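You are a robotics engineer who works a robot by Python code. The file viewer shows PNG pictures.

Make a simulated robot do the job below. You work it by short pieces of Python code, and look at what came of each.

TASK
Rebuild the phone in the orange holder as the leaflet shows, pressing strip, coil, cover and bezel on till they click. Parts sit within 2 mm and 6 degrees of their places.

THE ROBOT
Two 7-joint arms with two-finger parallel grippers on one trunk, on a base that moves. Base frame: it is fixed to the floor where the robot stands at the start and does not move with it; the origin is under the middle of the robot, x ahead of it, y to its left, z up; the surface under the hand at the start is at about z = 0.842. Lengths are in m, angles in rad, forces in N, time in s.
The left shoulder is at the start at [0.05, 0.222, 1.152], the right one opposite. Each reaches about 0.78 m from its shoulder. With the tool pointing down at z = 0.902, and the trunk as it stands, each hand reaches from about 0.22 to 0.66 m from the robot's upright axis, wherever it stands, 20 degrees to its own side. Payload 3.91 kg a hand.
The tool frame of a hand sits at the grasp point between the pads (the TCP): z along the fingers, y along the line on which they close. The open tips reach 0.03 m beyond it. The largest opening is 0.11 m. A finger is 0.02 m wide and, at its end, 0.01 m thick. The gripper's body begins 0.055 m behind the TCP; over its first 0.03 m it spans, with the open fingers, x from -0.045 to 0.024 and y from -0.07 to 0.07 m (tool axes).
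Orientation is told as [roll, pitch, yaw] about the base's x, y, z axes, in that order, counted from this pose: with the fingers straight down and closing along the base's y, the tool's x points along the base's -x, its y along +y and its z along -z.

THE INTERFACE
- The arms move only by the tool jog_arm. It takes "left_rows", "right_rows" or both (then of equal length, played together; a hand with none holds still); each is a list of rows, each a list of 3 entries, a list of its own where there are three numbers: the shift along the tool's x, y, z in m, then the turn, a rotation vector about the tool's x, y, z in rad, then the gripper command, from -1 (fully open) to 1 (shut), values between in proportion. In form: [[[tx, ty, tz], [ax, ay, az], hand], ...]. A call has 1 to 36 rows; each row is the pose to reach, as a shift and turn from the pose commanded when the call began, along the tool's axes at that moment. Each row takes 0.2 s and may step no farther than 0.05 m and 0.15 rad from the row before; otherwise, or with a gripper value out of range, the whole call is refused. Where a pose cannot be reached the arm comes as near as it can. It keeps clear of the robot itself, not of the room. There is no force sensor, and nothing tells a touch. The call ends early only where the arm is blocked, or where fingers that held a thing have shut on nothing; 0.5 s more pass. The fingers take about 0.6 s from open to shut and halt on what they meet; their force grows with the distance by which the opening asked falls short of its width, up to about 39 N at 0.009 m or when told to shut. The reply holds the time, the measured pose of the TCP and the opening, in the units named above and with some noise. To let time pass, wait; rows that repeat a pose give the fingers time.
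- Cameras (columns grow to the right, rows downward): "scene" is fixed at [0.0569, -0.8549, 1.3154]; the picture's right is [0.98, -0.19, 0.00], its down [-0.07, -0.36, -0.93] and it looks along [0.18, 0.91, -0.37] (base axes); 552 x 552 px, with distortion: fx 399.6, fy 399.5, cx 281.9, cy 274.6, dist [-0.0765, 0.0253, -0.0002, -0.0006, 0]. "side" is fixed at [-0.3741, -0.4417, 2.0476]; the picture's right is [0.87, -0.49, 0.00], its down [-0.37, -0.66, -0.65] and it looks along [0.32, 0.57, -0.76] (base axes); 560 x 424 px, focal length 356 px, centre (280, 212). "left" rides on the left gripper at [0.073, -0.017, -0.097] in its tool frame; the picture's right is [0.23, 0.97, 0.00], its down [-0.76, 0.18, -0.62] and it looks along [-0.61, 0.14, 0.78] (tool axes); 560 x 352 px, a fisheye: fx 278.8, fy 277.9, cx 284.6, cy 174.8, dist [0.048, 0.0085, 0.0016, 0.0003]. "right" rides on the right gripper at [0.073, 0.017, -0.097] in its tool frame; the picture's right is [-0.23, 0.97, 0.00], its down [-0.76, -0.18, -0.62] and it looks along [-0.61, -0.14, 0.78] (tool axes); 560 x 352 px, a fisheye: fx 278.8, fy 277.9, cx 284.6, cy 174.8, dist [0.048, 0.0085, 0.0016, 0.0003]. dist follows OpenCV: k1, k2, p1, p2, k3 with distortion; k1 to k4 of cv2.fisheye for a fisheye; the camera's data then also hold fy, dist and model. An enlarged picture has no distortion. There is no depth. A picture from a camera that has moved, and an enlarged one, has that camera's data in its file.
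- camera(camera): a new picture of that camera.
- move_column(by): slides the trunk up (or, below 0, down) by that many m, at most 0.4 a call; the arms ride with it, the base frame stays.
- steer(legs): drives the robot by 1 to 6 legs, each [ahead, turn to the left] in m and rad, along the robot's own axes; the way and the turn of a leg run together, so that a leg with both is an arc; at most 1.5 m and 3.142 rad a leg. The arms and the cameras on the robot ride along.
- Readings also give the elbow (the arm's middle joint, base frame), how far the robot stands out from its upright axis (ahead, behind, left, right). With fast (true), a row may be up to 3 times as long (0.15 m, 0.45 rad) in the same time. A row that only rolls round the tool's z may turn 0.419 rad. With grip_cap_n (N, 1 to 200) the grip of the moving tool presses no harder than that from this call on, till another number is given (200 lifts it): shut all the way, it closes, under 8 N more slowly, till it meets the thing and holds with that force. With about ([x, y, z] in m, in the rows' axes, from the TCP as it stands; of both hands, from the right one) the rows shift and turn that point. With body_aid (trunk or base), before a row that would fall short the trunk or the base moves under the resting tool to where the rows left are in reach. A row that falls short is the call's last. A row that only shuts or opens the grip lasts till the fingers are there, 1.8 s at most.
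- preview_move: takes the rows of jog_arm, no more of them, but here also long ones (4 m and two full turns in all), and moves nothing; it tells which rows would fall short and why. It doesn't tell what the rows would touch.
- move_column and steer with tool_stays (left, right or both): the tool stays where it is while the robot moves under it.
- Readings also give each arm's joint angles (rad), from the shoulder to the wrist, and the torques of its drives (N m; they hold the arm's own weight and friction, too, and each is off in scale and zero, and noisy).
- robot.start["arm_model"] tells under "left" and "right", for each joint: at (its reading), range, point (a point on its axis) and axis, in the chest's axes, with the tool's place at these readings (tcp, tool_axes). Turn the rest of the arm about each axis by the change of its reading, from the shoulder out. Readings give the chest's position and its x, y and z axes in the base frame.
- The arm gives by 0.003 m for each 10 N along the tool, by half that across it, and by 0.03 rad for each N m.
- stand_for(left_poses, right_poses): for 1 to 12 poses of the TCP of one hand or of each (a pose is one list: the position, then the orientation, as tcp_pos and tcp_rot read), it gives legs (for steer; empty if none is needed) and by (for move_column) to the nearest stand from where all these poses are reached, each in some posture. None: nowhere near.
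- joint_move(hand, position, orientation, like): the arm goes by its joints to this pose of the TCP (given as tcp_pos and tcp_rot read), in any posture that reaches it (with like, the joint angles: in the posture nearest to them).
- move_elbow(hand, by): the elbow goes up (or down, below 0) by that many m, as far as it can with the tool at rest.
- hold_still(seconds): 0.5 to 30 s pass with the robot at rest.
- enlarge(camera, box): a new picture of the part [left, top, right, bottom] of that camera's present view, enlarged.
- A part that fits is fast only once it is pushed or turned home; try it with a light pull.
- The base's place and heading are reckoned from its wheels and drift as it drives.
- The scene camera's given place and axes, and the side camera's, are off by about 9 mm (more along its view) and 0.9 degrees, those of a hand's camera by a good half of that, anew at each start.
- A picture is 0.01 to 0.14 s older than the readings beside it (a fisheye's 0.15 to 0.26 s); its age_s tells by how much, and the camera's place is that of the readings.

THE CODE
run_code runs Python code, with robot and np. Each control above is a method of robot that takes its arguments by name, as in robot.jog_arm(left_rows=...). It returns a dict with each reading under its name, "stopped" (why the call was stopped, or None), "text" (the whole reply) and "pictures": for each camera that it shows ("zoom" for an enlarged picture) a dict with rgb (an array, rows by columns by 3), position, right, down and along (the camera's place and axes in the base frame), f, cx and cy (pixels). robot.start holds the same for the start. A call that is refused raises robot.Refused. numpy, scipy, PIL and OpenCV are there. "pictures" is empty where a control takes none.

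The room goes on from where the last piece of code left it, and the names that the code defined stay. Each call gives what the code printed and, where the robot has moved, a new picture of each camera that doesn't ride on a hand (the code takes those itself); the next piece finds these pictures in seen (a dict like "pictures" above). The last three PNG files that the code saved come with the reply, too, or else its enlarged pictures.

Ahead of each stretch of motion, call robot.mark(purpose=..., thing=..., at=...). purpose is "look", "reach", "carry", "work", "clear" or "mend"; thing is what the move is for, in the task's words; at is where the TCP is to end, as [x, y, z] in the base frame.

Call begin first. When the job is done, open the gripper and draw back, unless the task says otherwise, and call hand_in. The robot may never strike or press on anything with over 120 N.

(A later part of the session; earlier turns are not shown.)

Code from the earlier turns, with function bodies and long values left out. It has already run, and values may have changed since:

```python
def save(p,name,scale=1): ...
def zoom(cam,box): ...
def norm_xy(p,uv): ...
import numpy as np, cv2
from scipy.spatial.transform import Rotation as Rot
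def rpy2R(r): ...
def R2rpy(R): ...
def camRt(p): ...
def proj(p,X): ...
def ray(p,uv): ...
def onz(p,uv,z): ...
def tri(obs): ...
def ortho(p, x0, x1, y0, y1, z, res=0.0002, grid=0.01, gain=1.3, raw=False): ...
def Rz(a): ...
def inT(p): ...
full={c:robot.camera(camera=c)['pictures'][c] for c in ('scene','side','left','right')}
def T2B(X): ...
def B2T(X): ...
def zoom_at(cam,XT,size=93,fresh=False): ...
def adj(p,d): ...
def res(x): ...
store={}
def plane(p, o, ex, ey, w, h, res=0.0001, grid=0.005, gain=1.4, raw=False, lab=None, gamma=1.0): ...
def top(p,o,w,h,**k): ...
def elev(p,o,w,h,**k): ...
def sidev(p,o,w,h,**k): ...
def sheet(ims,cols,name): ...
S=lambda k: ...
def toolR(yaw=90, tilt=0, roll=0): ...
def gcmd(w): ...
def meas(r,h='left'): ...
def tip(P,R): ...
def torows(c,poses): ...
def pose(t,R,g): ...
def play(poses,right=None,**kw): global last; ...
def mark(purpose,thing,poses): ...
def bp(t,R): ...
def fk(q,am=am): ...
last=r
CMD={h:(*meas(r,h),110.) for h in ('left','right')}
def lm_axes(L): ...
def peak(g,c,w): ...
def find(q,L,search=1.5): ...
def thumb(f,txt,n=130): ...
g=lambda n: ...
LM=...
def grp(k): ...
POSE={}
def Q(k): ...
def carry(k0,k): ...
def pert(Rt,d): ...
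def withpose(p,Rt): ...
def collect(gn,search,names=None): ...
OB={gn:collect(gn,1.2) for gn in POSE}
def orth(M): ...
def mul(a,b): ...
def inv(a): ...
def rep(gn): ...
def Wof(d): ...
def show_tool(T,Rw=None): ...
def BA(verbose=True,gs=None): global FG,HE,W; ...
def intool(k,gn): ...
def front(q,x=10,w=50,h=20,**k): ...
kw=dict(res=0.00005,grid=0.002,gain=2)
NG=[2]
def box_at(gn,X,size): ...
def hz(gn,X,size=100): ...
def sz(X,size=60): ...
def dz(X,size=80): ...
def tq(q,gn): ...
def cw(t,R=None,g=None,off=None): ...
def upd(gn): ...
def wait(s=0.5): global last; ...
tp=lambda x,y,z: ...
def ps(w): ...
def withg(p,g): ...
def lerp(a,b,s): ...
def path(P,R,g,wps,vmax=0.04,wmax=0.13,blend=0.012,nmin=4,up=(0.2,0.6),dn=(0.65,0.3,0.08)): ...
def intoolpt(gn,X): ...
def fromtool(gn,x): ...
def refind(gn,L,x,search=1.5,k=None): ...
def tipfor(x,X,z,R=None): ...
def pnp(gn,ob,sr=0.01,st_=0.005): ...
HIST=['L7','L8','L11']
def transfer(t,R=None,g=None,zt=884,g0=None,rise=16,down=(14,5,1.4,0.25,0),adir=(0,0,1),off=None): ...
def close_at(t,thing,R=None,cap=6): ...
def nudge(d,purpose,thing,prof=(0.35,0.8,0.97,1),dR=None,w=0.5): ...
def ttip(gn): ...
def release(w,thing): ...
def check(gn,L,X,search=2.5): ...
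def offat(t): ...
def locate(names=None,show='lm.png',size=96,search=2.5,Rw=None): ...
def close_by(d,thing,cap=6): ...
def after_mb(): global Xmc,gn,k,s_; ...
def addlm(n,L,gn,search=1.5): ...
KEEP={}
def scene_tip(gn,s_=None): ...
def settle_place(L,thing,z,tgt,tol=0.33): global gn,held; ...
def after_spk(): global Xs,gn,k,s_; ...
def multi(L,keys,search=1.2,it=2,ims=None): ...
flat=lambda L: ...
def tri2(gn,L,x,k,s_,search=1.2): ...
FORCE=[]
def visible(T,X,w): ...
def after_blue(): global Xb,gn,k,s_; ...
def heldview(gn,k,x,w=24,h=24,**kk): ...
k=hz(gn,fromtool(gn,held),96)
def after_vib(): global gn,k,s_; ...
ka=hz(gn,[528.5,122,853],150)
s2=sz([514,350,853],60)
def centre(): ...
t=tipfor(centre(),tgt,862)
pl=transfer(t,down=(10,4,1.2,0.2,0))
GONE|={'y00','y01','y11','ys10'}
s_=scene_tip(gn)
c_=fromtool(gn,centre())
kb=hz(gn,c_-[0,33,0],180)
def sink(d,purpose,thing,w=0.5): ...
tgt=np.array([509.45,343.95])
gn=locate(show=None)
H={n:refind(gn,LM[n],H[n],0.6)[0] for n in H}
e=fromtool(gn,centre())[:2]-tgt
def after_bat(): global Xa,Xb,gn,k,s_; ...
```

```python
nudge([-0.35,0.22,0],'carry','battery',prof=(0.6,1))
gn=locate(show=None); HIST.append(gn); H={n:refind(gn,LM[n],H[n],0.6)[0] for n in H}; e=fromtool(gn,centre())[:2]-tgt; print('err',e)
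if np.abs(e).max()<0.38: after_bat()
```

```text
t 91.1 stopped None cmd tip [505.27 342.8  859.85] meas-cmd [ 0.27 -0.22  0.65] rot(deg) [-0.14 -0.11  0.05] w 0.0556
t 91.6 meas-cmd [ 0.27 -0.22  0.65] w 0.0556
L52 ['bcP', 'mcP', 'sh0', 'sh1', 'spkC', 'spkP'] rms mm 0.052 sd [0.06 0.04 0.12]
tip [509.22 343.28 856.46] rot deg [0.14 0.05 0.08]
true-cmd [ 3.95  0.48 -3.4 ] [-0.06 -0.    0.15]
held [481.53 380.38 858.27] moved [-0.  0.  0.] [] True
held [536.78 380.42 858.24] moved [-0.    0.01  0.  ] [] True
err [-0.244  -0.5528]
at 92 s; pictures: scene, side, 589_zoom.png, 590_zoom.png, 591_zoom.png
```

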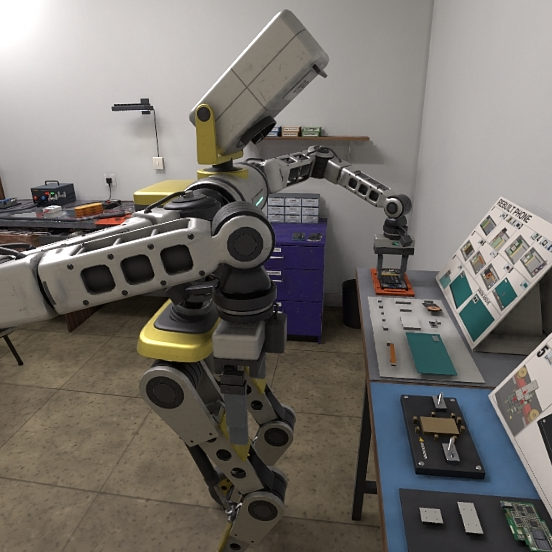

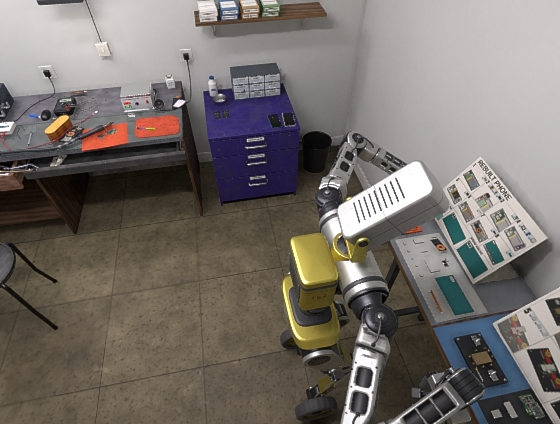

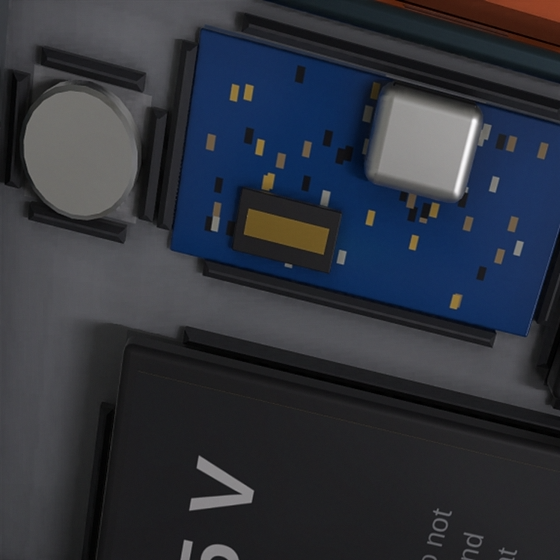

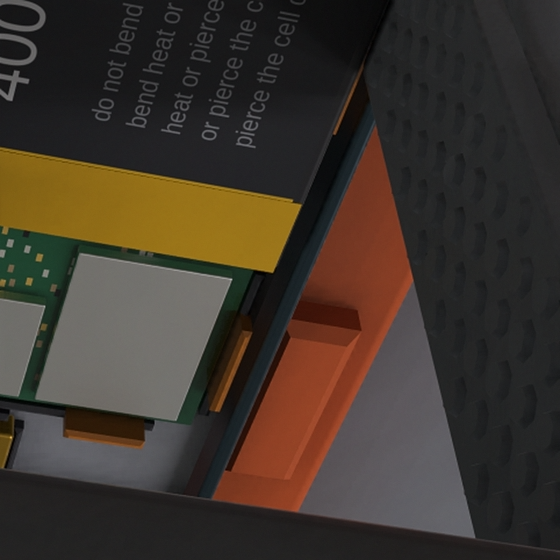

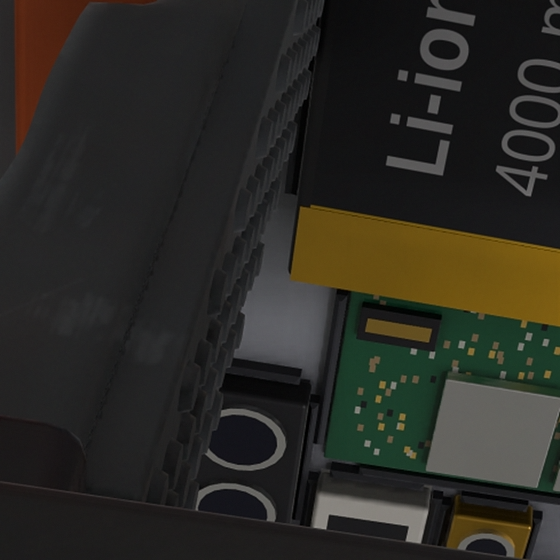

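```python
after_bat()
```

```text
t 92.2 stopped None cmd tip [505.27 342.8  859.85] meas-cmd [ 0.36 -0.18  0.65] rot(deg) [-0.14 -0.11  0.05] w 0.0615
L53 ['bcP', 'mcP', 'rl0P', 'sh0', 'sh1', 'spkC', 'spkP'] rms mm 0.059 sd [0.07 0.04 0.11]
tip [509.26 343.23 856.49] rot deg [0.14 0.08 0.06]
true-cmd [ 3.99  0.43 -3.37] [-0.06  0.03  0.13]
hand d [-0.07  0.24  0.  ] [] True scene d [ 1.17 -0.44  0.  ] False tri-X [ 0.67 -0.61  0.46]
hand d [-0.1   0.39  0.  ] [] True scene d [-0.01  0.29  0.  ] True tri-X [-0.05  0.4  -0.03]
at 92 s; pictures: scene, side, a.png, b.png
```

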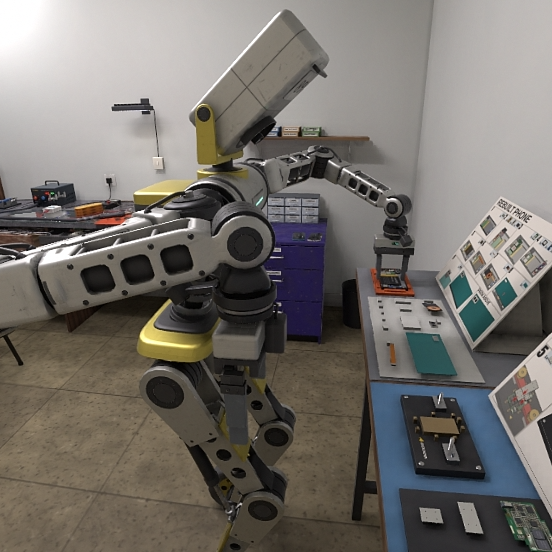

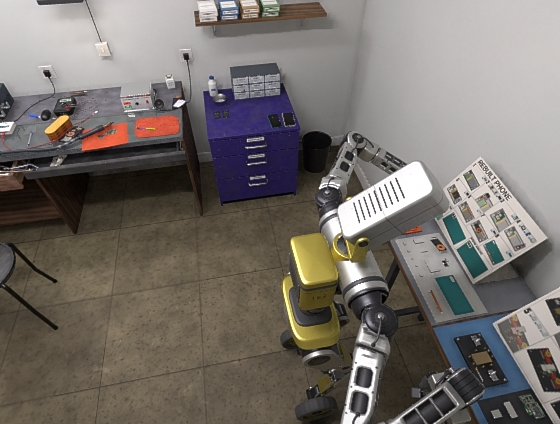

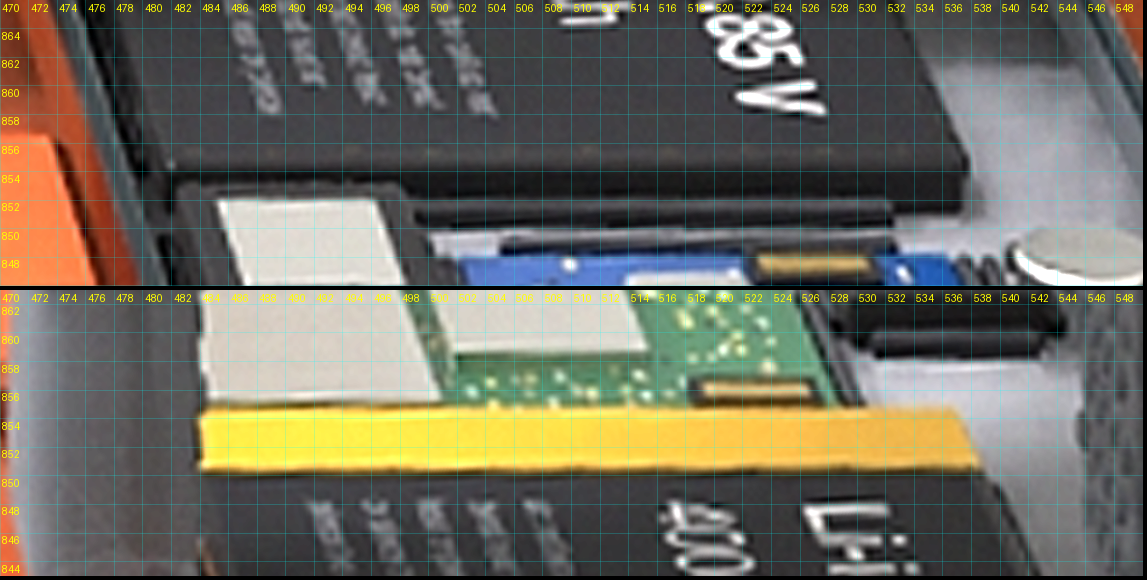

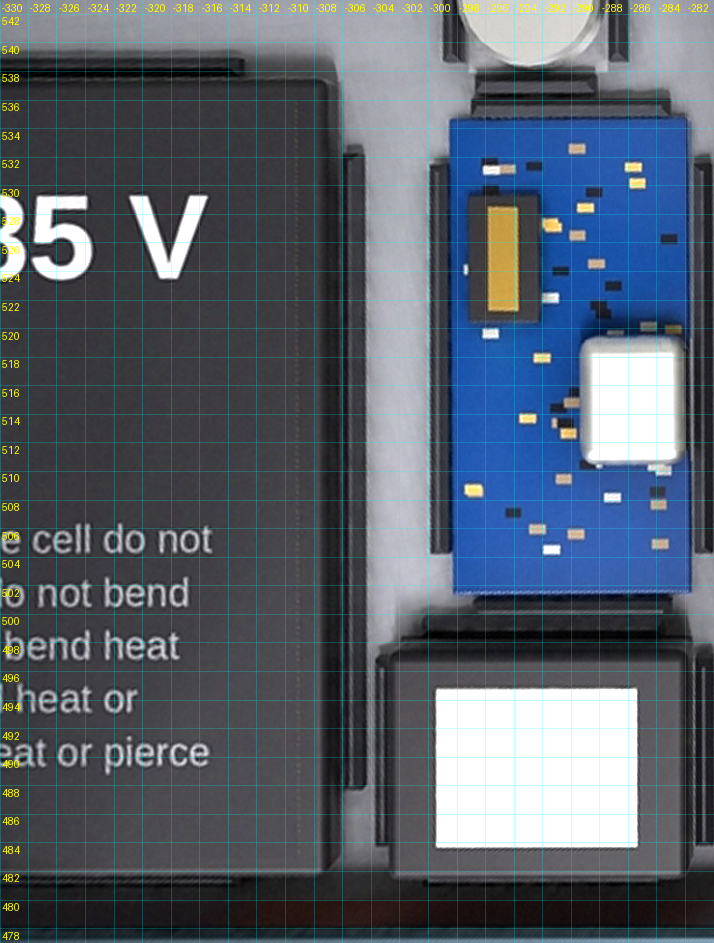

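```python
LM['t01']=dict(LM['b01'],X=np.array([481.73,381.2,854.6])); LM['t11']=dict(LM['b11'],X=np.array([536.92,381.34,854.6]))
keys=['R_strip','R_r3','R1_strip','L1_strip','L_strip','S_d','S_s3','D2_a','R1_bat']
store['D3']=zoom_at('side',[.47,-.055,.85],70); keys.append('D3')
ims=[];SC={}
rot=(-6.4,0,-5.7); Rs=Rot.from_euler('xyz',rot,degrees=True).as_matrix(); c0=np.array([468.3,-58,850.2])
for n,s__ in (('11',(-1,-1)),('01',(1,-1)),('10',(-1,1)),('00',(1,1))):
    X=c0-Rs@[s__[0]*4.6,s__[1]*45,0]
    SC[n]=multi(dict(k='cor',s=s__,X=X,rot=rot,len=4,ch=(1.5,0,-1.5),sg=1),keys,search=2,ims=ims); print(n,SC[n])
sheet(ims,9,'a.png')
sheet([plane(Q(kk),c0/1000,-Rs[:,1],Rs[:,0],.116,.024,res=0.00008,lab=(0,0)) for kk in ('R1_strip','R_strip','S_d')],1,'b.png')
s_=sz([465,-90,850],30); save(s_,'c.png',2)
```

```text
11 (array([477.0913, -13.888 , 845.6777]), 9, np.float64(0.38))
01 (array([469.8416, -13.1709, 845.8274]), 7, np.float64(3.78))
10 (array([ 468.6782, -102.8689,  855.407 ]), 8, np.float64(0.81))
00 (array([ 459.6072, -101.9942,  855.4056]), 8, np.float64(0.85))
at 92 s; pictures: a.png, b.png, c.png
```

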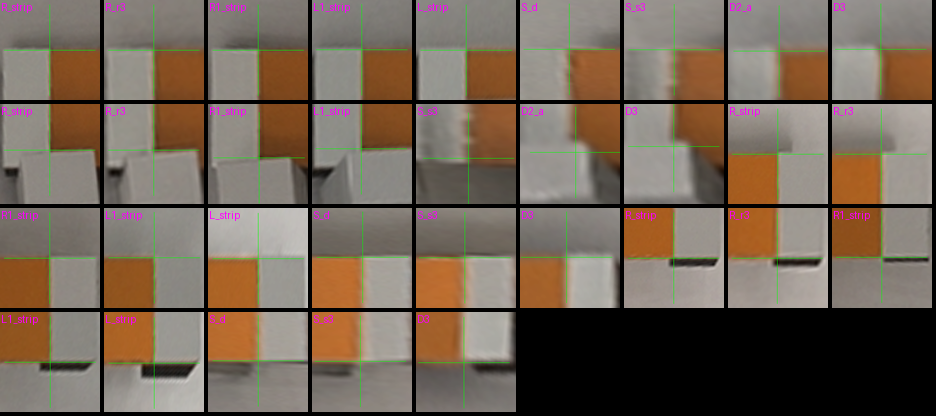

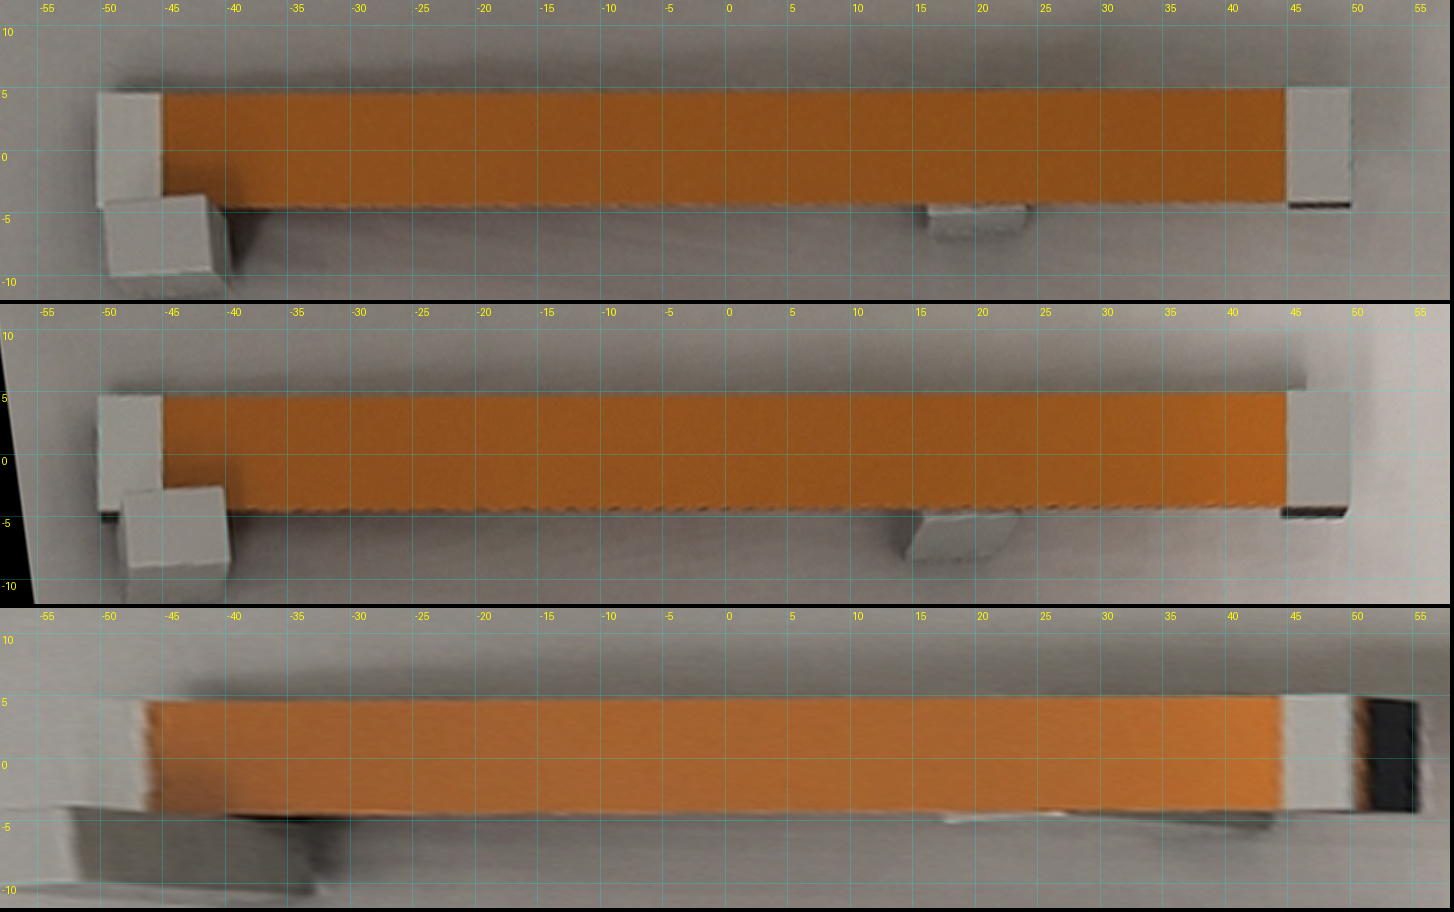

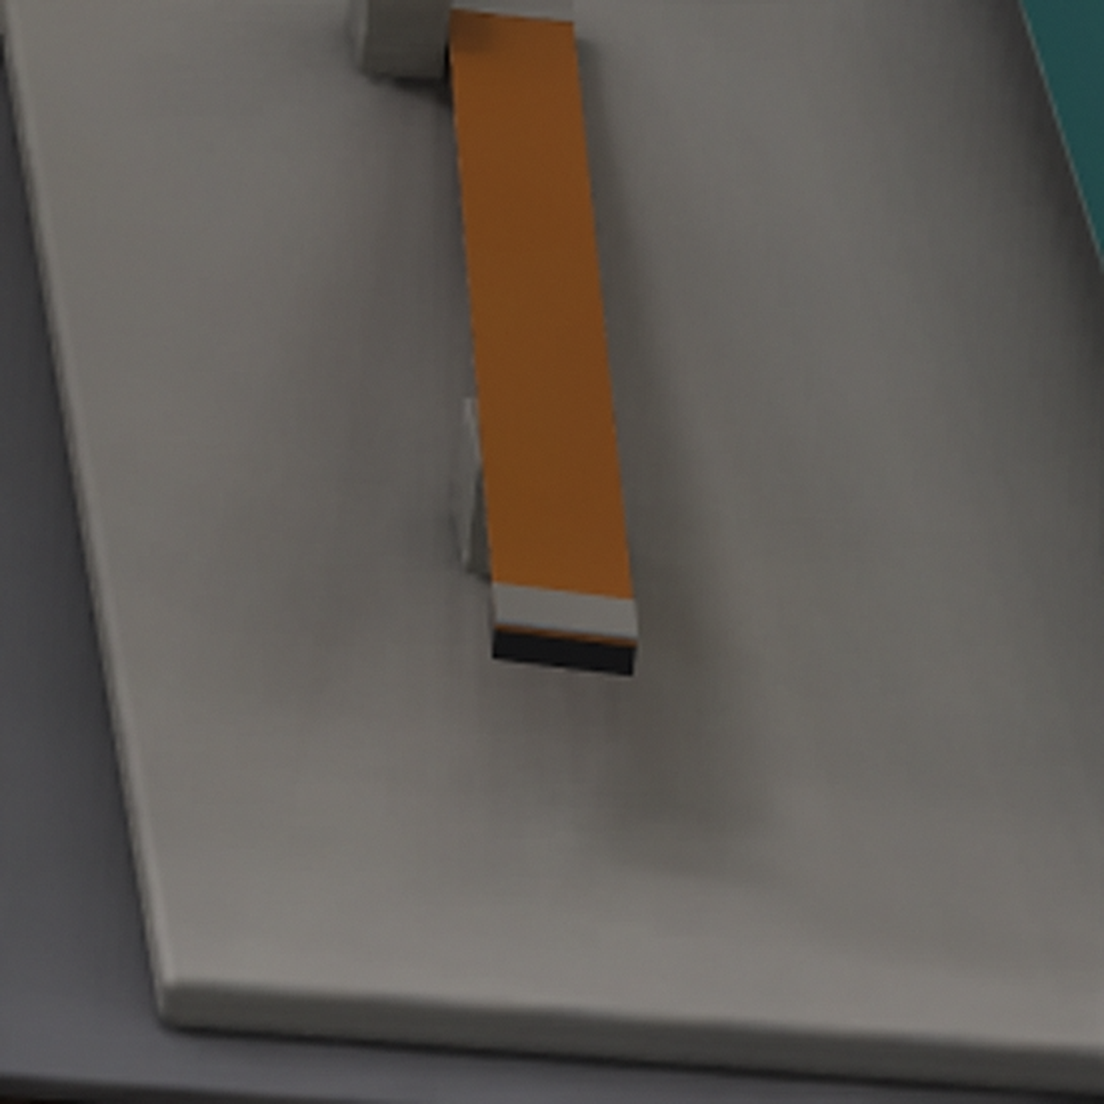

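```python
rot=(-6.21,0,-5.40); Rs=Rot.from_euler('xyz',rot,degrees=True).as_matrix(); cs=(SC['11'][0]+SC['00'][0])/2
Rst=toolR(yaw=90-5.40,tilt=-6.21); print(Rs[:,2],Rst[:,2],Rs[:,1],Rst[:,0])
for n,s__ in (('11',(-1,-1)),('10',(-1,1)),('00',(1,1))): LM['st'+n]=dict(k='cor',s=s__,X=SC[n][0],rot=rot,len=4,ch=(1.5,0,-1.5),sg=1)
ts=cs-1.9*Rs[:,2]
pl=transfer(ts,R=Rst,g=18,adir=Rs[:,2]); pv=robot.preview_move(left_rows=torows(CMD['left'],pl))['text']; print(pv)
if 'every row' in pv:
    mark('reach','strip',pl); play(pl); wait(0.5); print(last['left_joint angles'])
    gn=locate(Rw=Rst); HIST.append(gn); s_=scene_tip(gn); print('strip centre in tool',intoolpt(gn,cs)); save(full['left'],'a.png',2); save(s_,'b.png',2)
```

```text
[0.0102 0.1077 0.9941] [-0.0102 -0.1077 -0.9941] [ 0.0936  0.9897 -0.1082] [-0.0936 -0.9897  0.1082]
every row is in reach
t 95.9 stopped None cmd tip [464.12 -58.48 852.03] meas-cmd [-0.96 -0.37  0.62] rot(deg) [ 0.2  -0.26 -0.09] w 0.0195
t 96.4 meas-cmd [-1.27 -0.37  0.42] w 0.0195
[1.658, 0.042, -1.941, 1.52, 1.709, -1.11, 2.897]
L54 ['st00', 'st10'] rms mm 0.01 sd [0.13 0.11 0.81]
tip [468.45 -59.09 850.18] rot deg [ 0.17 -0.13 -0.16]
true-cmd [ 4.33 -0.61 -1.85] [-0.03 -0.18 -0.09]
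scene says tip higher by [(-1.0, 1.3), (-0.89, 2.7)]
strip centre in tool [-1.0905  0.2105 29.5167]
at 96 s; pictures: scene, side, lm.png, a.png, b.png
```

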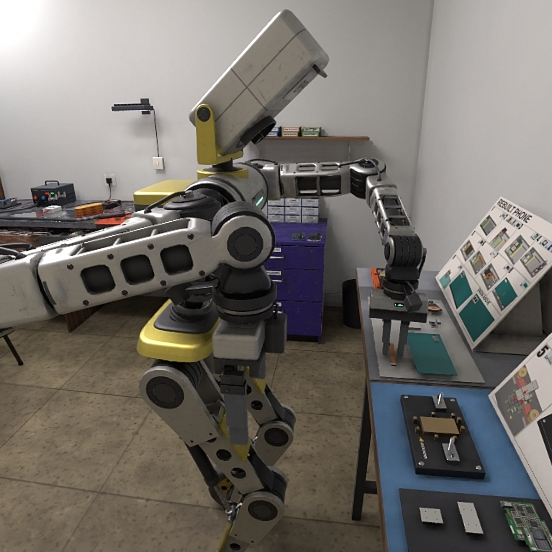

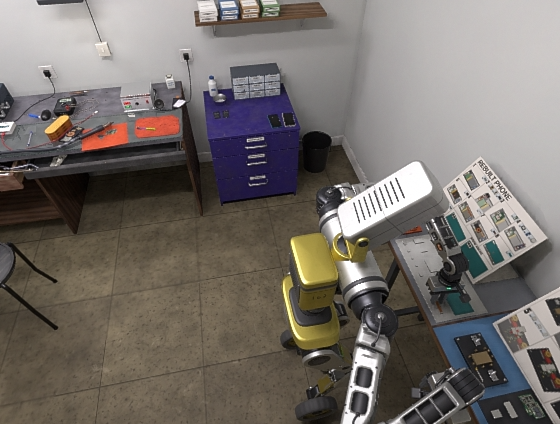

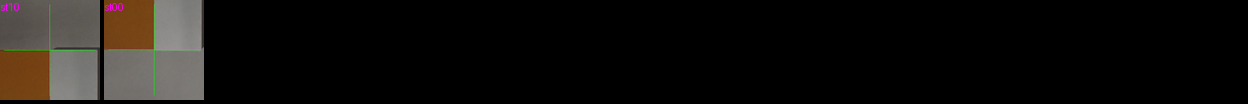

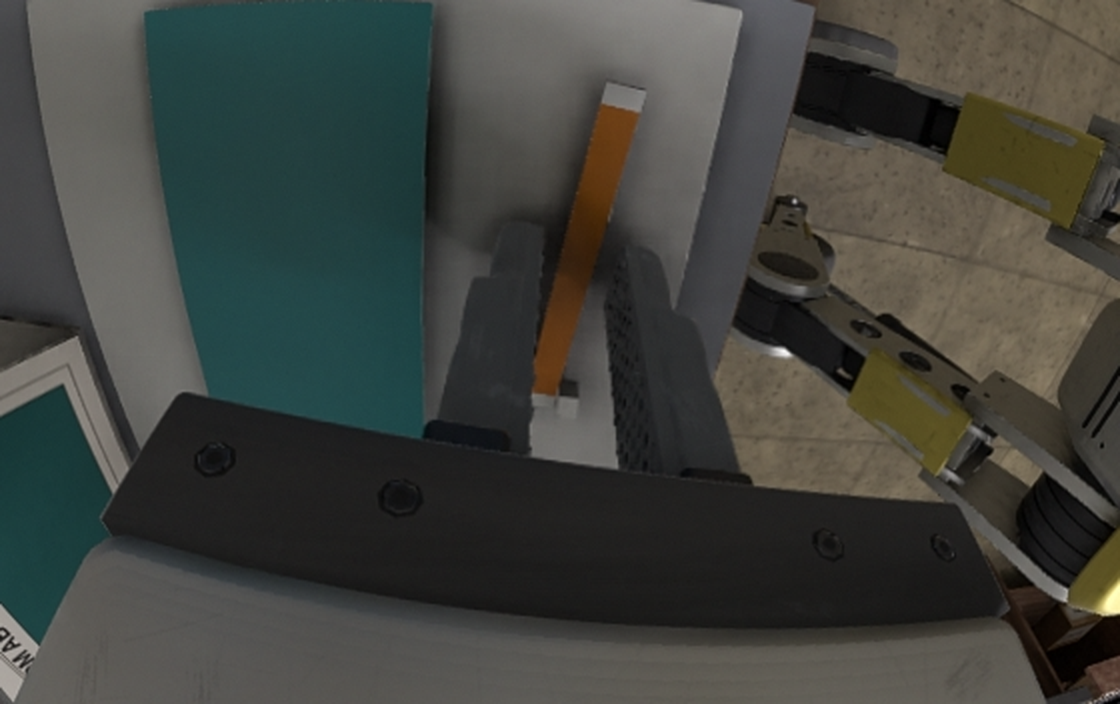

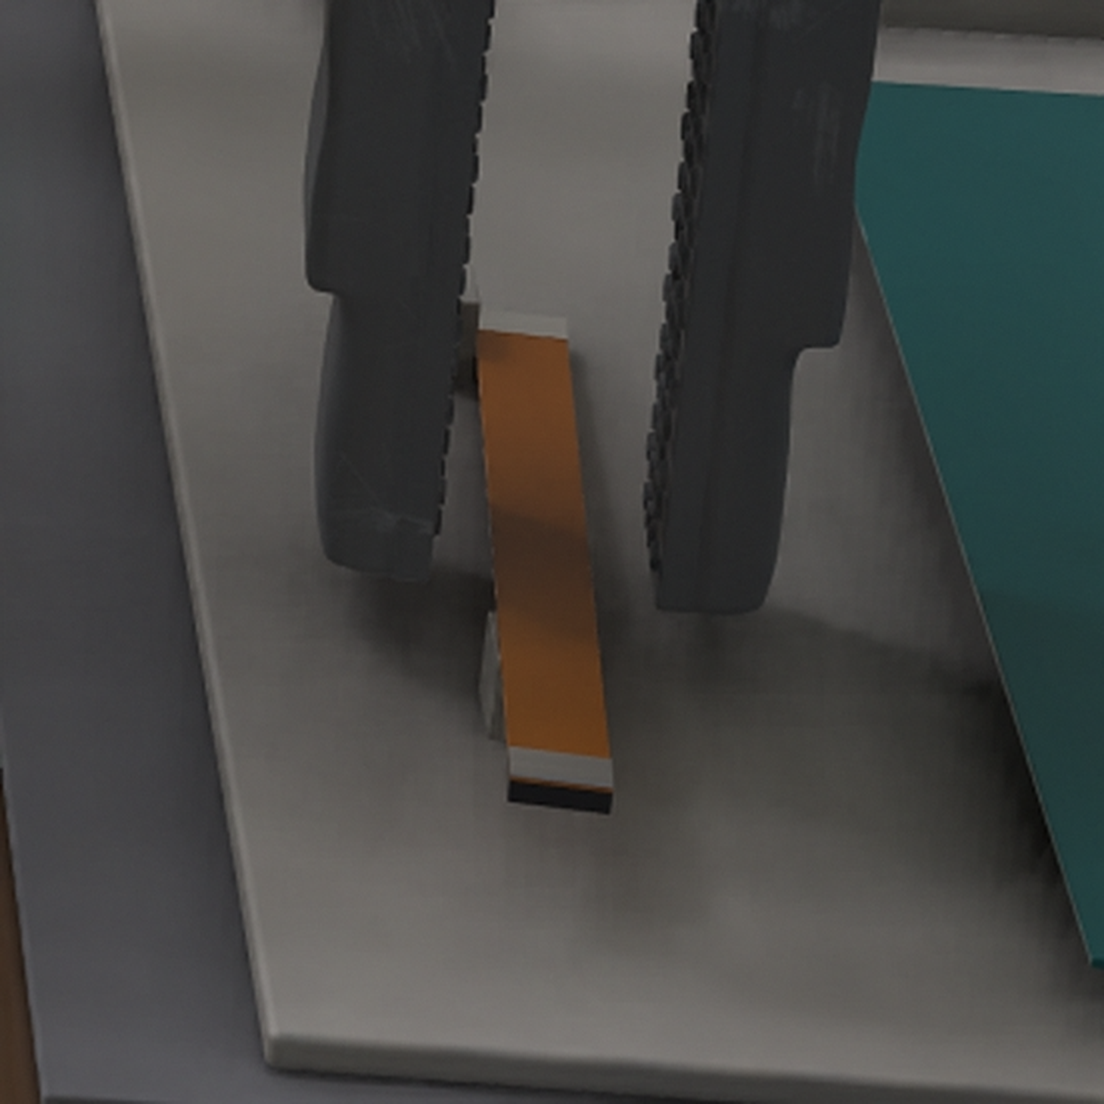

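```python
LM['st01']=dict(LM['st11'],s=(1,-1),X=SC['11'][0]-9.11*Rs[:,0]); 
X,n_,e_=multi(dict(k='cor',s=(-1,1),X=[584.45,-121.4,850.41],ch=(1.5,-0.75,-0.75),sg=-1),['R1_cov','R1_strip','D3','D2_a','L1_strip','L_strip','R_cov0']); print(X,n_,e_)
LM['v10']=dict(k='cor',s=(-1,1),X=np.array([584.45,-121.37,850.41]),ch=(1.5,-0.75,-0.75),sg=-1,len=3,w=2)
FORCE[:]=['st01']
gn=locate(Rw=Rst); HIST[-1]=gn; s_=scene_tip(gn); print('strip centre in tool',intoolpt(gn,cs)); front(tq(s_,gn),**kw).save('a.png')
```

```text
[ 584.6637 -121.2596  850.6028] 2 0.66
L55 ['st00', 'st01', 'st10'] rms mm 0.035 sd [0.05 0.04 0.14]
tip [468.26 -58.94 848.97] rot deg [ 0.17 -0.12 -0.13]
true-cmd [ 4.14 -0.46 -3.06] [-0.03 -0.17 -0.06]
scene says tip higher by [(0.01, 1.2), (0.18, 2.6)]
strip centre in tool [-0.8348  0.006  28.3325]
at 96 s; pictures: lm.png, a.png
```

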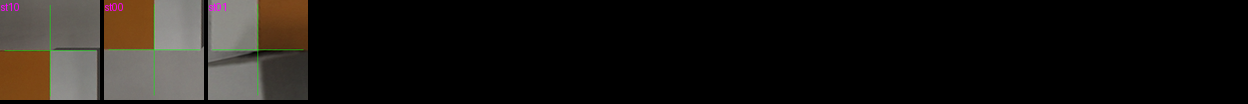

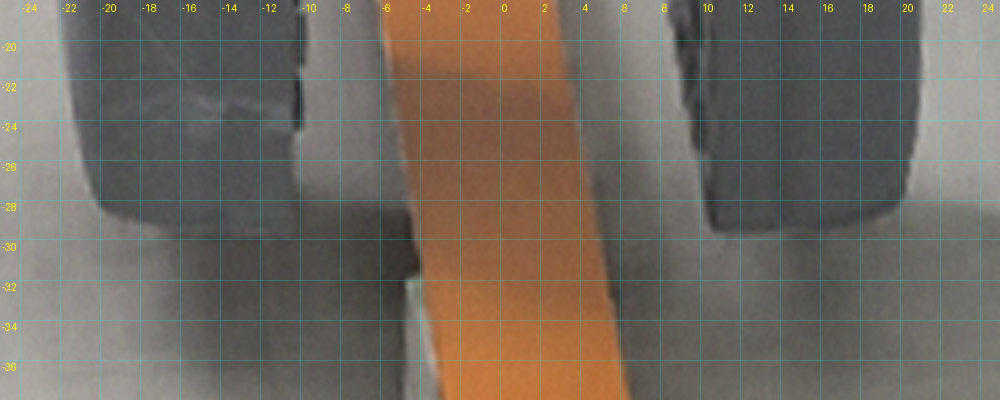

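```python
KEEP['cov_n']=hz(gn,[575,-115,850],110); KEEP['cov_n0']=hz(gn,[515,-115,850],110)
g0=gn; H={n:intoolpt(gn,LM[n]['X']) for n in ('st00','st10')}
close_by([0,0,0],'strip',cap=5); wait(0.5)
k='L%d_x'%NG[0]; store[k]=zoom('left',[250,30,350,130]); ka='L%d_y'%NG[0]; store[ka]=zoom('left',[240,100,340,200])
for n in H: print(n,find(Q(k),LM[n],1)['d'])
s_=sz(cs,50); save(s_,'b.png',2)
sheet([plane(q_,cs/1000,-Rs[:,1],Rs[:,0],.116,.024,res=0.00008,lab=(0,0)) for q_ in (Q(k),Q(ka),s_)],1,'a.png')
```

```text
t 97.6 stopped None cmd tip [464.12 -58.48 852.03] meas-cmd [-1.18 -0.33  0.42] rot(deg) [ 0.2  -0.26 -0.09] w 0.0083
t 98.1 meas-cmd [-1.21 -0.24  0.42] w 0.0083
st00 [ 0.0253 -0.0097  0.0008]
st10 [-0.0743 -0.0041  0.0012]
at 98 s; pictures: scene, side, b.png, a.png
```

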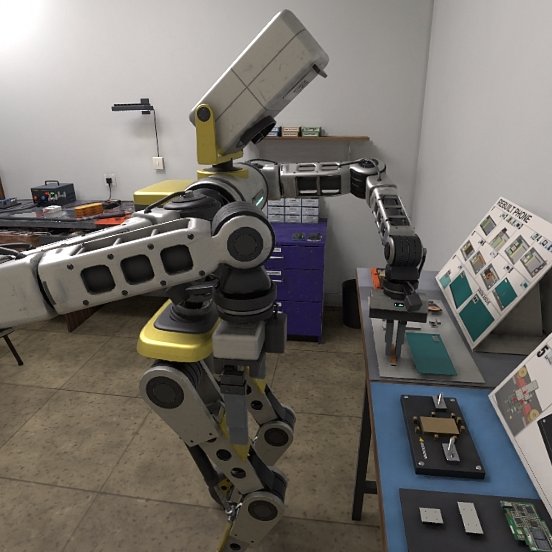

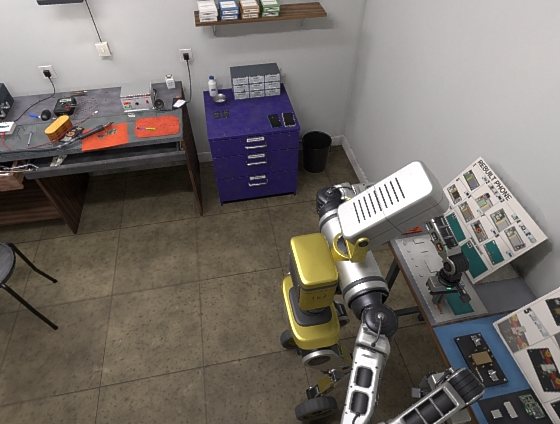

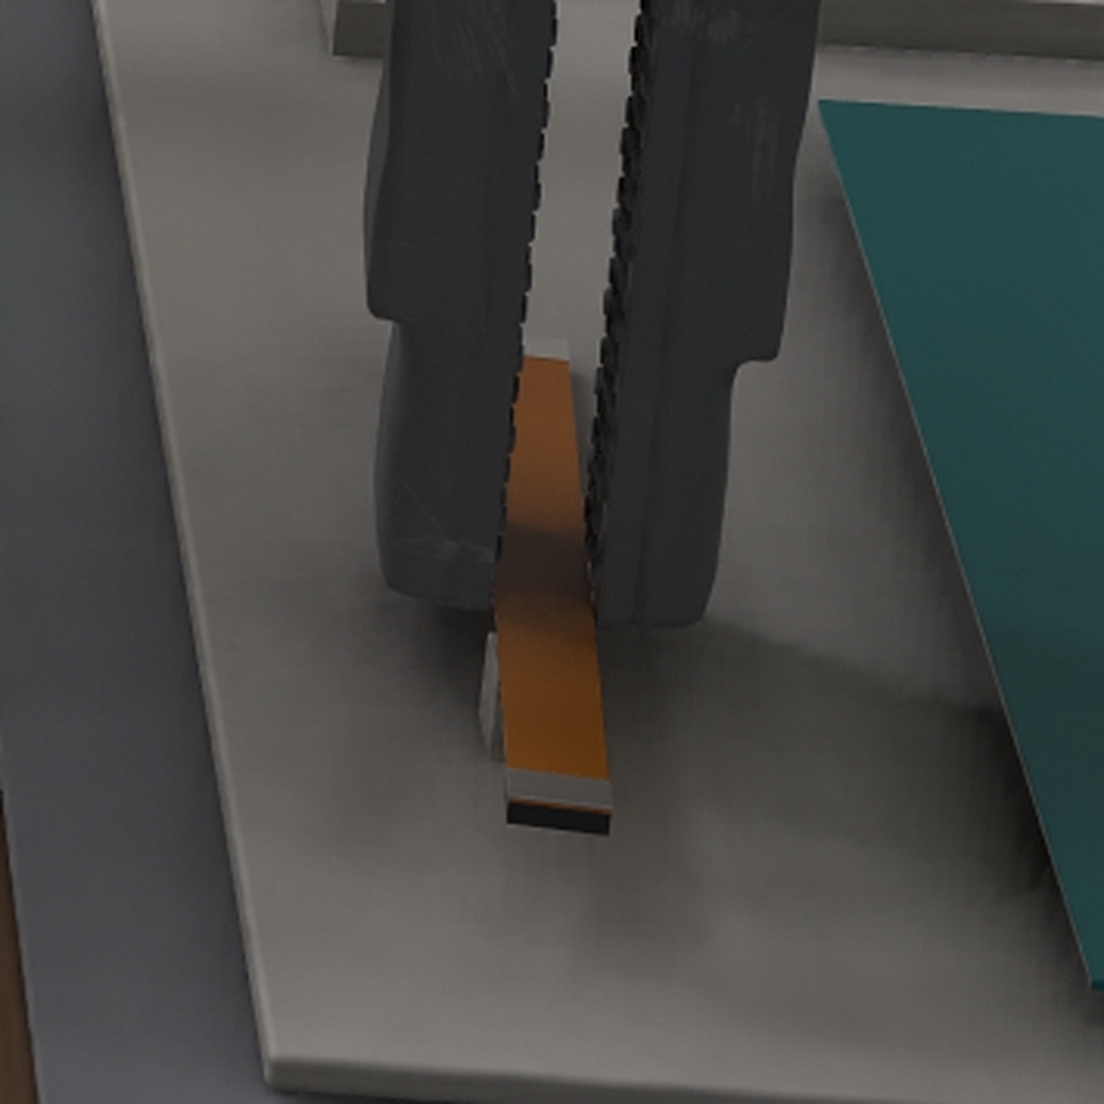

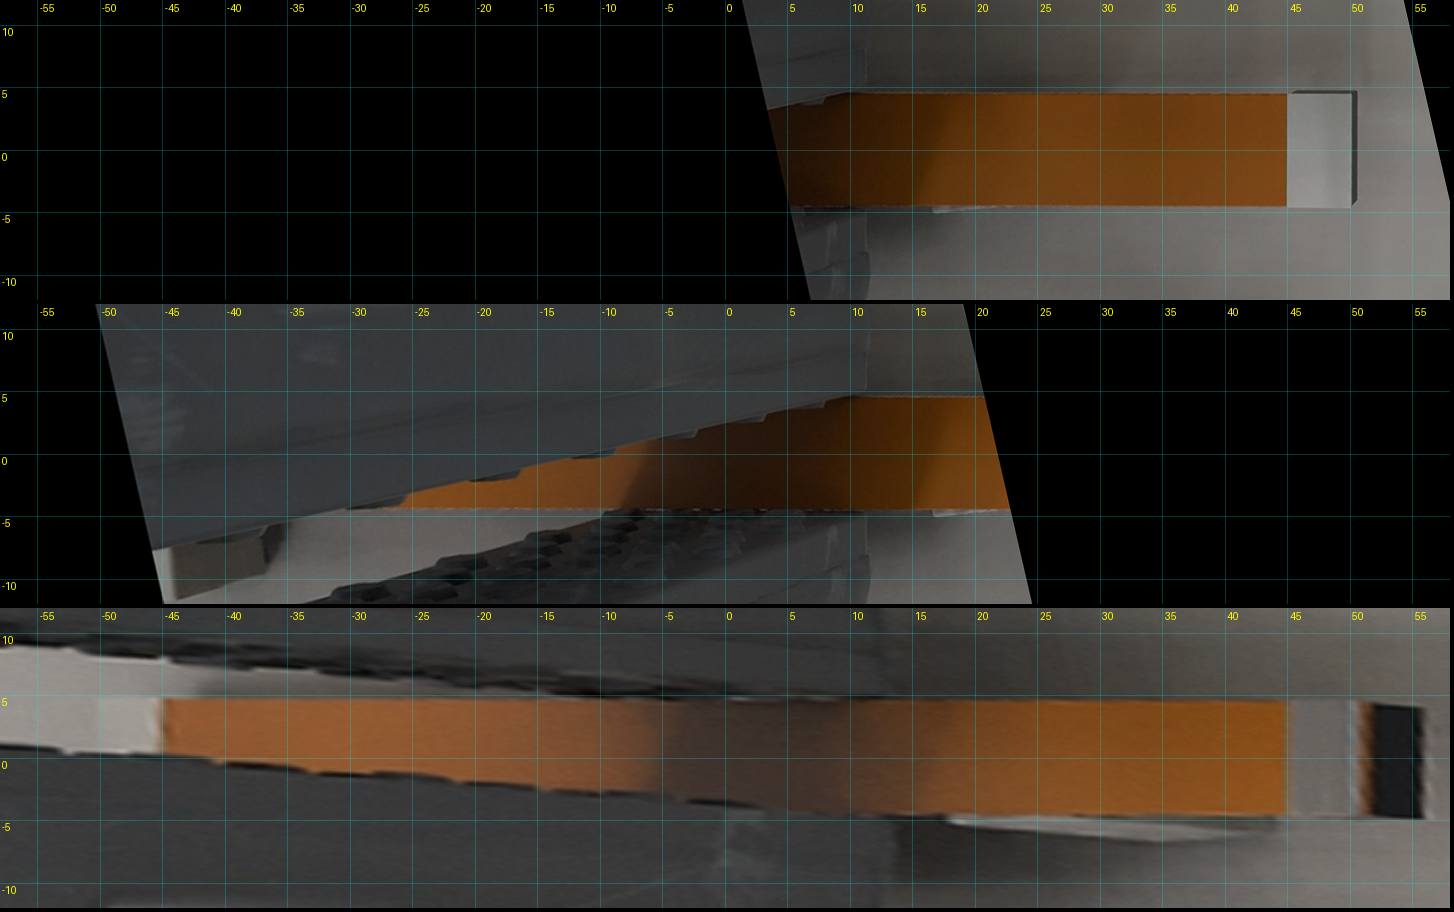

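```python
GONE|={'st00','st01','st10','st11'}; FORCE[:]=[]
held=intoolpt(g0,cs); tgt=np.array([524.57,342.55]); Rp=toolR(yaw=90.2)
t=np.array(tipfor(held,tgt,861,Rp)); off=offat(t); e=cw(t,Rp,None,off); c=CMD['left']; t0=tip(*c[:2])
wps=[(t0+[1.0,0,16],None,None),(t0+[6,30,34],None,None),(e[0]+[-4,-30,24],e[1],None),(e[0]+[0,0,16],e[1],None),(e[0]+[0,0,10],e[1],None)]
pl=path(*c,wps,up=(0.06,0.2,0.45,0.75),dn=(0.8,0.55,0.35),blend=0.008)+[pose(e[0]+[0,0,h],e[1],0) for h in (4,1.2,0.2,0)]
mark('carry','strip',pl); play(pl); wait(0.5)
gn=locate(); HIST.append(gn); s_=scene_tip(gn)
LS={n:flat(LM[n]) for n in ('st00','st10','st11')}
def strip_pose():
    global k,ka,H
    k=hz(gn,fromtool(gn,held+[35,0,0]),110); ka=hz(gn,fromtool(gn,held+[-10,0,0]),110)
    for n in ('st00','st10'): f=find(Q(k),dict(LS[n],X=fromtool(gn,H[n])),1); print(n,np.round(f['d'],2))
    c_=fromtool(gn,held); print('centre',c_,'near',fromtool(gn,held+[47.5,0,0]),'far',fromtool(gn,held-[47.5,0,0]))
    sheet([top(q_,c_,116,24,res=0.00008) for q_ in (Q(k),Q(ka),s_)],1,'a.png')
strip_pose()
```

```text
t 102.0 stopped None cmd tip [520.41 340.93 864.38] meas-cmd [-0.25  1.77 -0.38] rot(deg) [-0.03  0.29  0.13] w 0.0083
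t 102.5 meas-cmd [-0.29  1.55 -0.28] w 0.0083
L56 ['spkC', 'spkP'] rms mm 0.008 sd [0.31 0.12 0.7 ]
tip [524.87 341.42 862.58] rot deg [0.13 0.21 0.23]
true-cmd [ 4.46  0.5  -1.81] [-0.07  0.16  0.1 ]
scene says tip higher by [(-0.98, 1.8), (-0.48, 1.2)]
st00 [-0.02  0.03  0.  ]
st10 [-0.12 -0.01  0.  ]
centre [524.8653 342.2511 864.2469] near [525.0524 294.7515 864.1367] far [524.6782 389.7506 864.3572]
at 103 s; pictures: scene, side, lm.png, a.png
```

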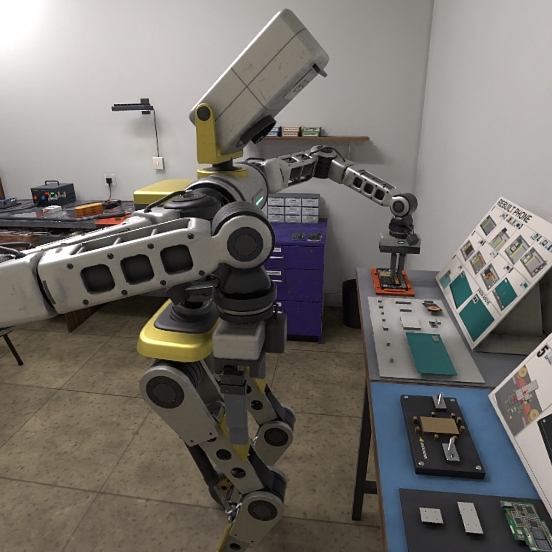

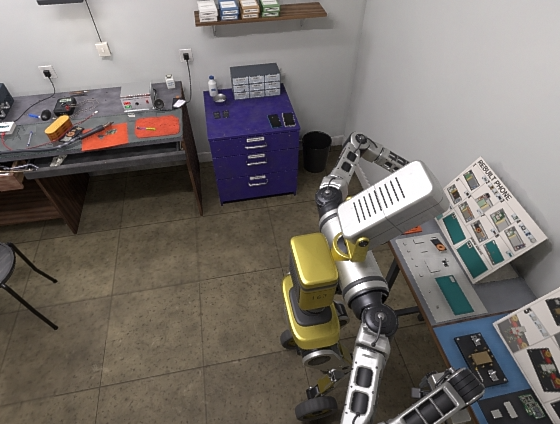

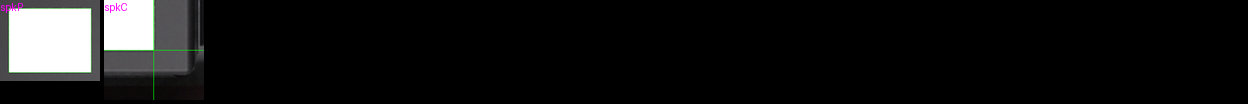

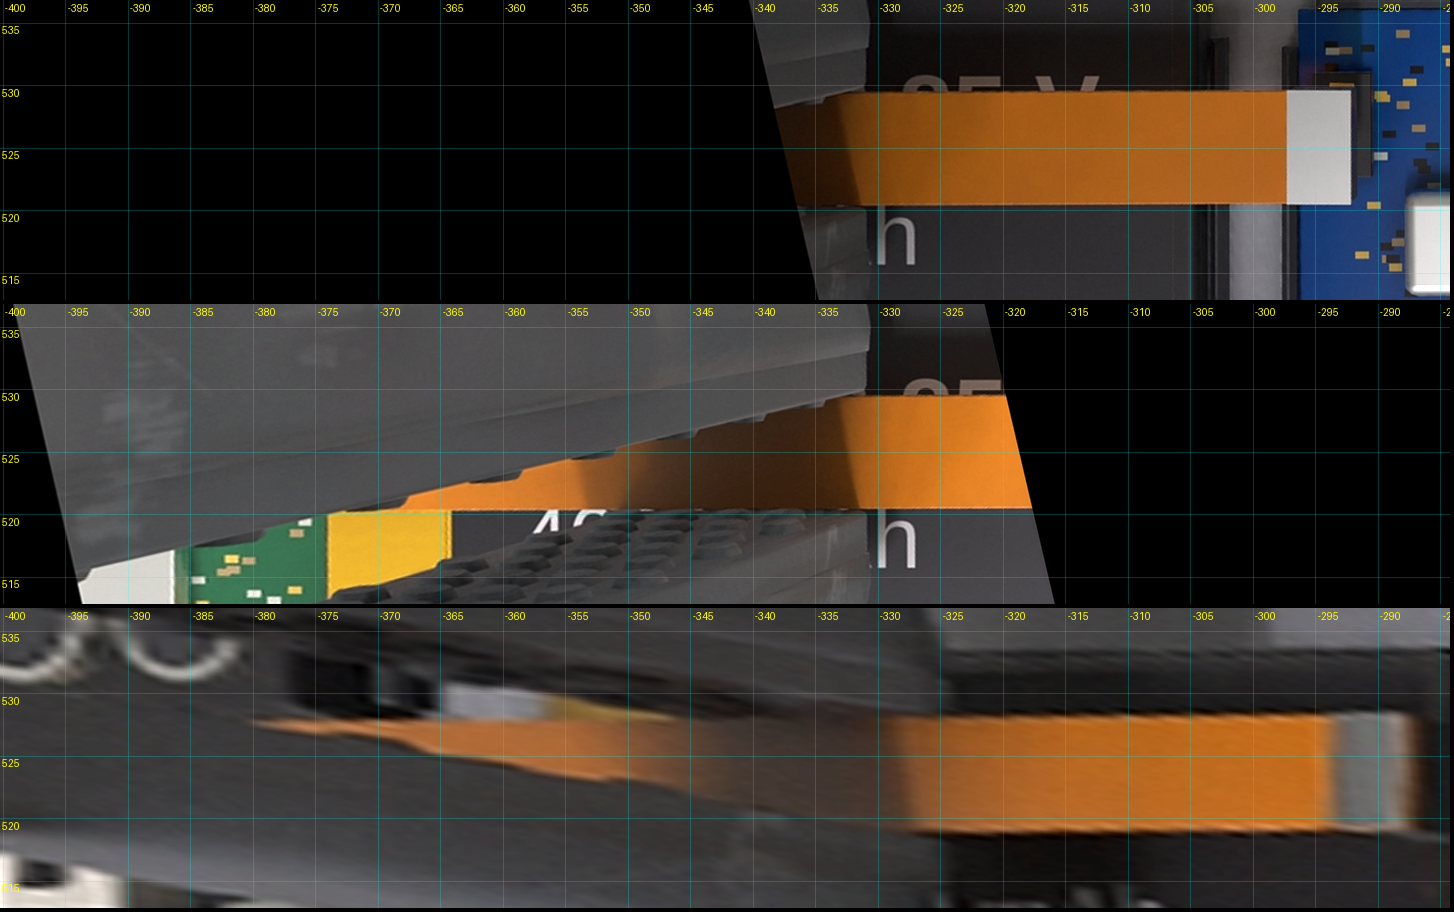

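```python
_find=find
def gimg(im):
    g=np.log(im.astype('f').mean(2)+8); return g-cv2.GaussianBlur(g,(0,0),12)
def find(q,L,search=1.5):
    if L['k']!='tpl': return _find(q,L,search)
    res=0.05; X=np.array(L['X'],float); h_=L['s']; ex,ey=lm_axes(L)
    cs_=proj(q,(X+np.array([a*h_*ex+b*h_*ey for a in(-1,1) for b in(-1,1)]))/1000); h,w=q['rgb'].shape[:2]
    if cs_.min()<4 or cs_[:,0].max()>w-4 or cs_[:,1].max()>h-4: return None
    S_=round(search/res)*res; im=plane(q,X/1000,ex,ey,2*(h_+S_)/1000,2*(h_+S_)/1000,res=res/1000,raw=True)
    m=cv2.matchTemplate(gimg(im),L['T'],cv2.TM_CCOEFF_NORMED); j,i=np.unravel_index(np.argmax(m),m.shape); n=(m.shape[0]-1)/2
    Xm=X+(i-n)*res*ex-(j-n)*res*ey; ok=m[j,i]>0.75 and 0<i<2*n and 0<j<2*n
    vis=(im*1.6).clip(0,255).astype('uint8').copy(); cv2.rectangle(vis,(int(i),int(j)),(int(i)+L['T'].shape[1],int(j)+L['T'].shape[0]),(0,255,0) if ok else (255,0,0),1)
    return dict(uv=proj(q,Xm/1000),d=Xm-X,sz=(),st=round(float(m[j,i]),2),ok=bool(ok),vis=vis)
def addtpl(n,kk,X,h_=3,**a):
    X=np.array(X,float); im=top(Q(kk),X,2*h_+2,2*h_+2,res=0.00005,raw=True); LM[n]=dict(k='tpl',s=h_,X=X,T=gimg(im)[20:-20,20:-20].copy(),**a); return thumb(dict(vis=(im*1.6).clip(0,255).astype('uint8')),n)
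ims=[addtpl('tx0',kb,[489,320,854.55]),addtpl('tx1',kb,[502,320,854.55]),addtpl('bb0',kb,[506,293,851.35]),addtpl('bb1',kb,[532,284.5,851.35])]
LM['vibP']=dict(k='circ',s=4.7,X=np.array([543.4,293.05,854.1])); kv=[kk for kk in store if grp(kk)=='L53' and find(Q(kk),LM['vibP'])]; print(kv)
if kv: f=find(Q(kv[0]),LM['vibP']); print(f['d'],f['sz'],f['ok']); LM['vibP']['X']+=f['d']; LM['vibP']['s']=f['sz'][0]; LM['vibP']['w']=2; ims.append(thumb(f,'vib'))
sheet(ims,8,'b.png')
FORCE[:]=['t01']
gn=locate(); HIST[-1]=gn; s_=scene_tip(gn); strip_pose()
p=dict(full['left']); p['R'],p['t']=POSE[gn]
top(p,[520,355,850],200,180,res=0.00018,grid=0.01).save('c.png')
for o in OB[gn]: print(o[1],np.round(o[2]['d'],2),o[2]['st'])
```

```text
['L53_3', 'L53_6']
[-0.0985  0.2027  0.    ] [4.78] False
L57 ['bb0', 'bb1', 'spkC', 'spkP'] rms mm 0.036 sd [0.1  0.07 0.2 ]
tip [524.43 341.63 861.77] rot deg [0.14 0.2  0.34]
true-cmd [ 4.02  0.7  -2.62] [-0.07  0.15  0.21]
scene says tip higher by [(-0.55, 3.2), (-0.62, 3.0)]
st00 [-0.03  0.03  0.  ]
st10 [-0.13 -0.01  0.  ]
centre [524.4245 342.4563 863.4386] near [524.7052 294.9573 863.326 ] far [524.1439 389.9553 863.5511]
spkP [-0.01 -0.01  0.  ] 46.0
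spkC [0.02 0.03 0.  ] 58.5
bb0 [0. 0. 0.] 0.98
bb0 [-0.05  0.    0.  ] 0.97
bb1 [ 0.05 -0.05  0.  ] 0.93
at 103 s; pictures: lm.png, a.png, c.png
```

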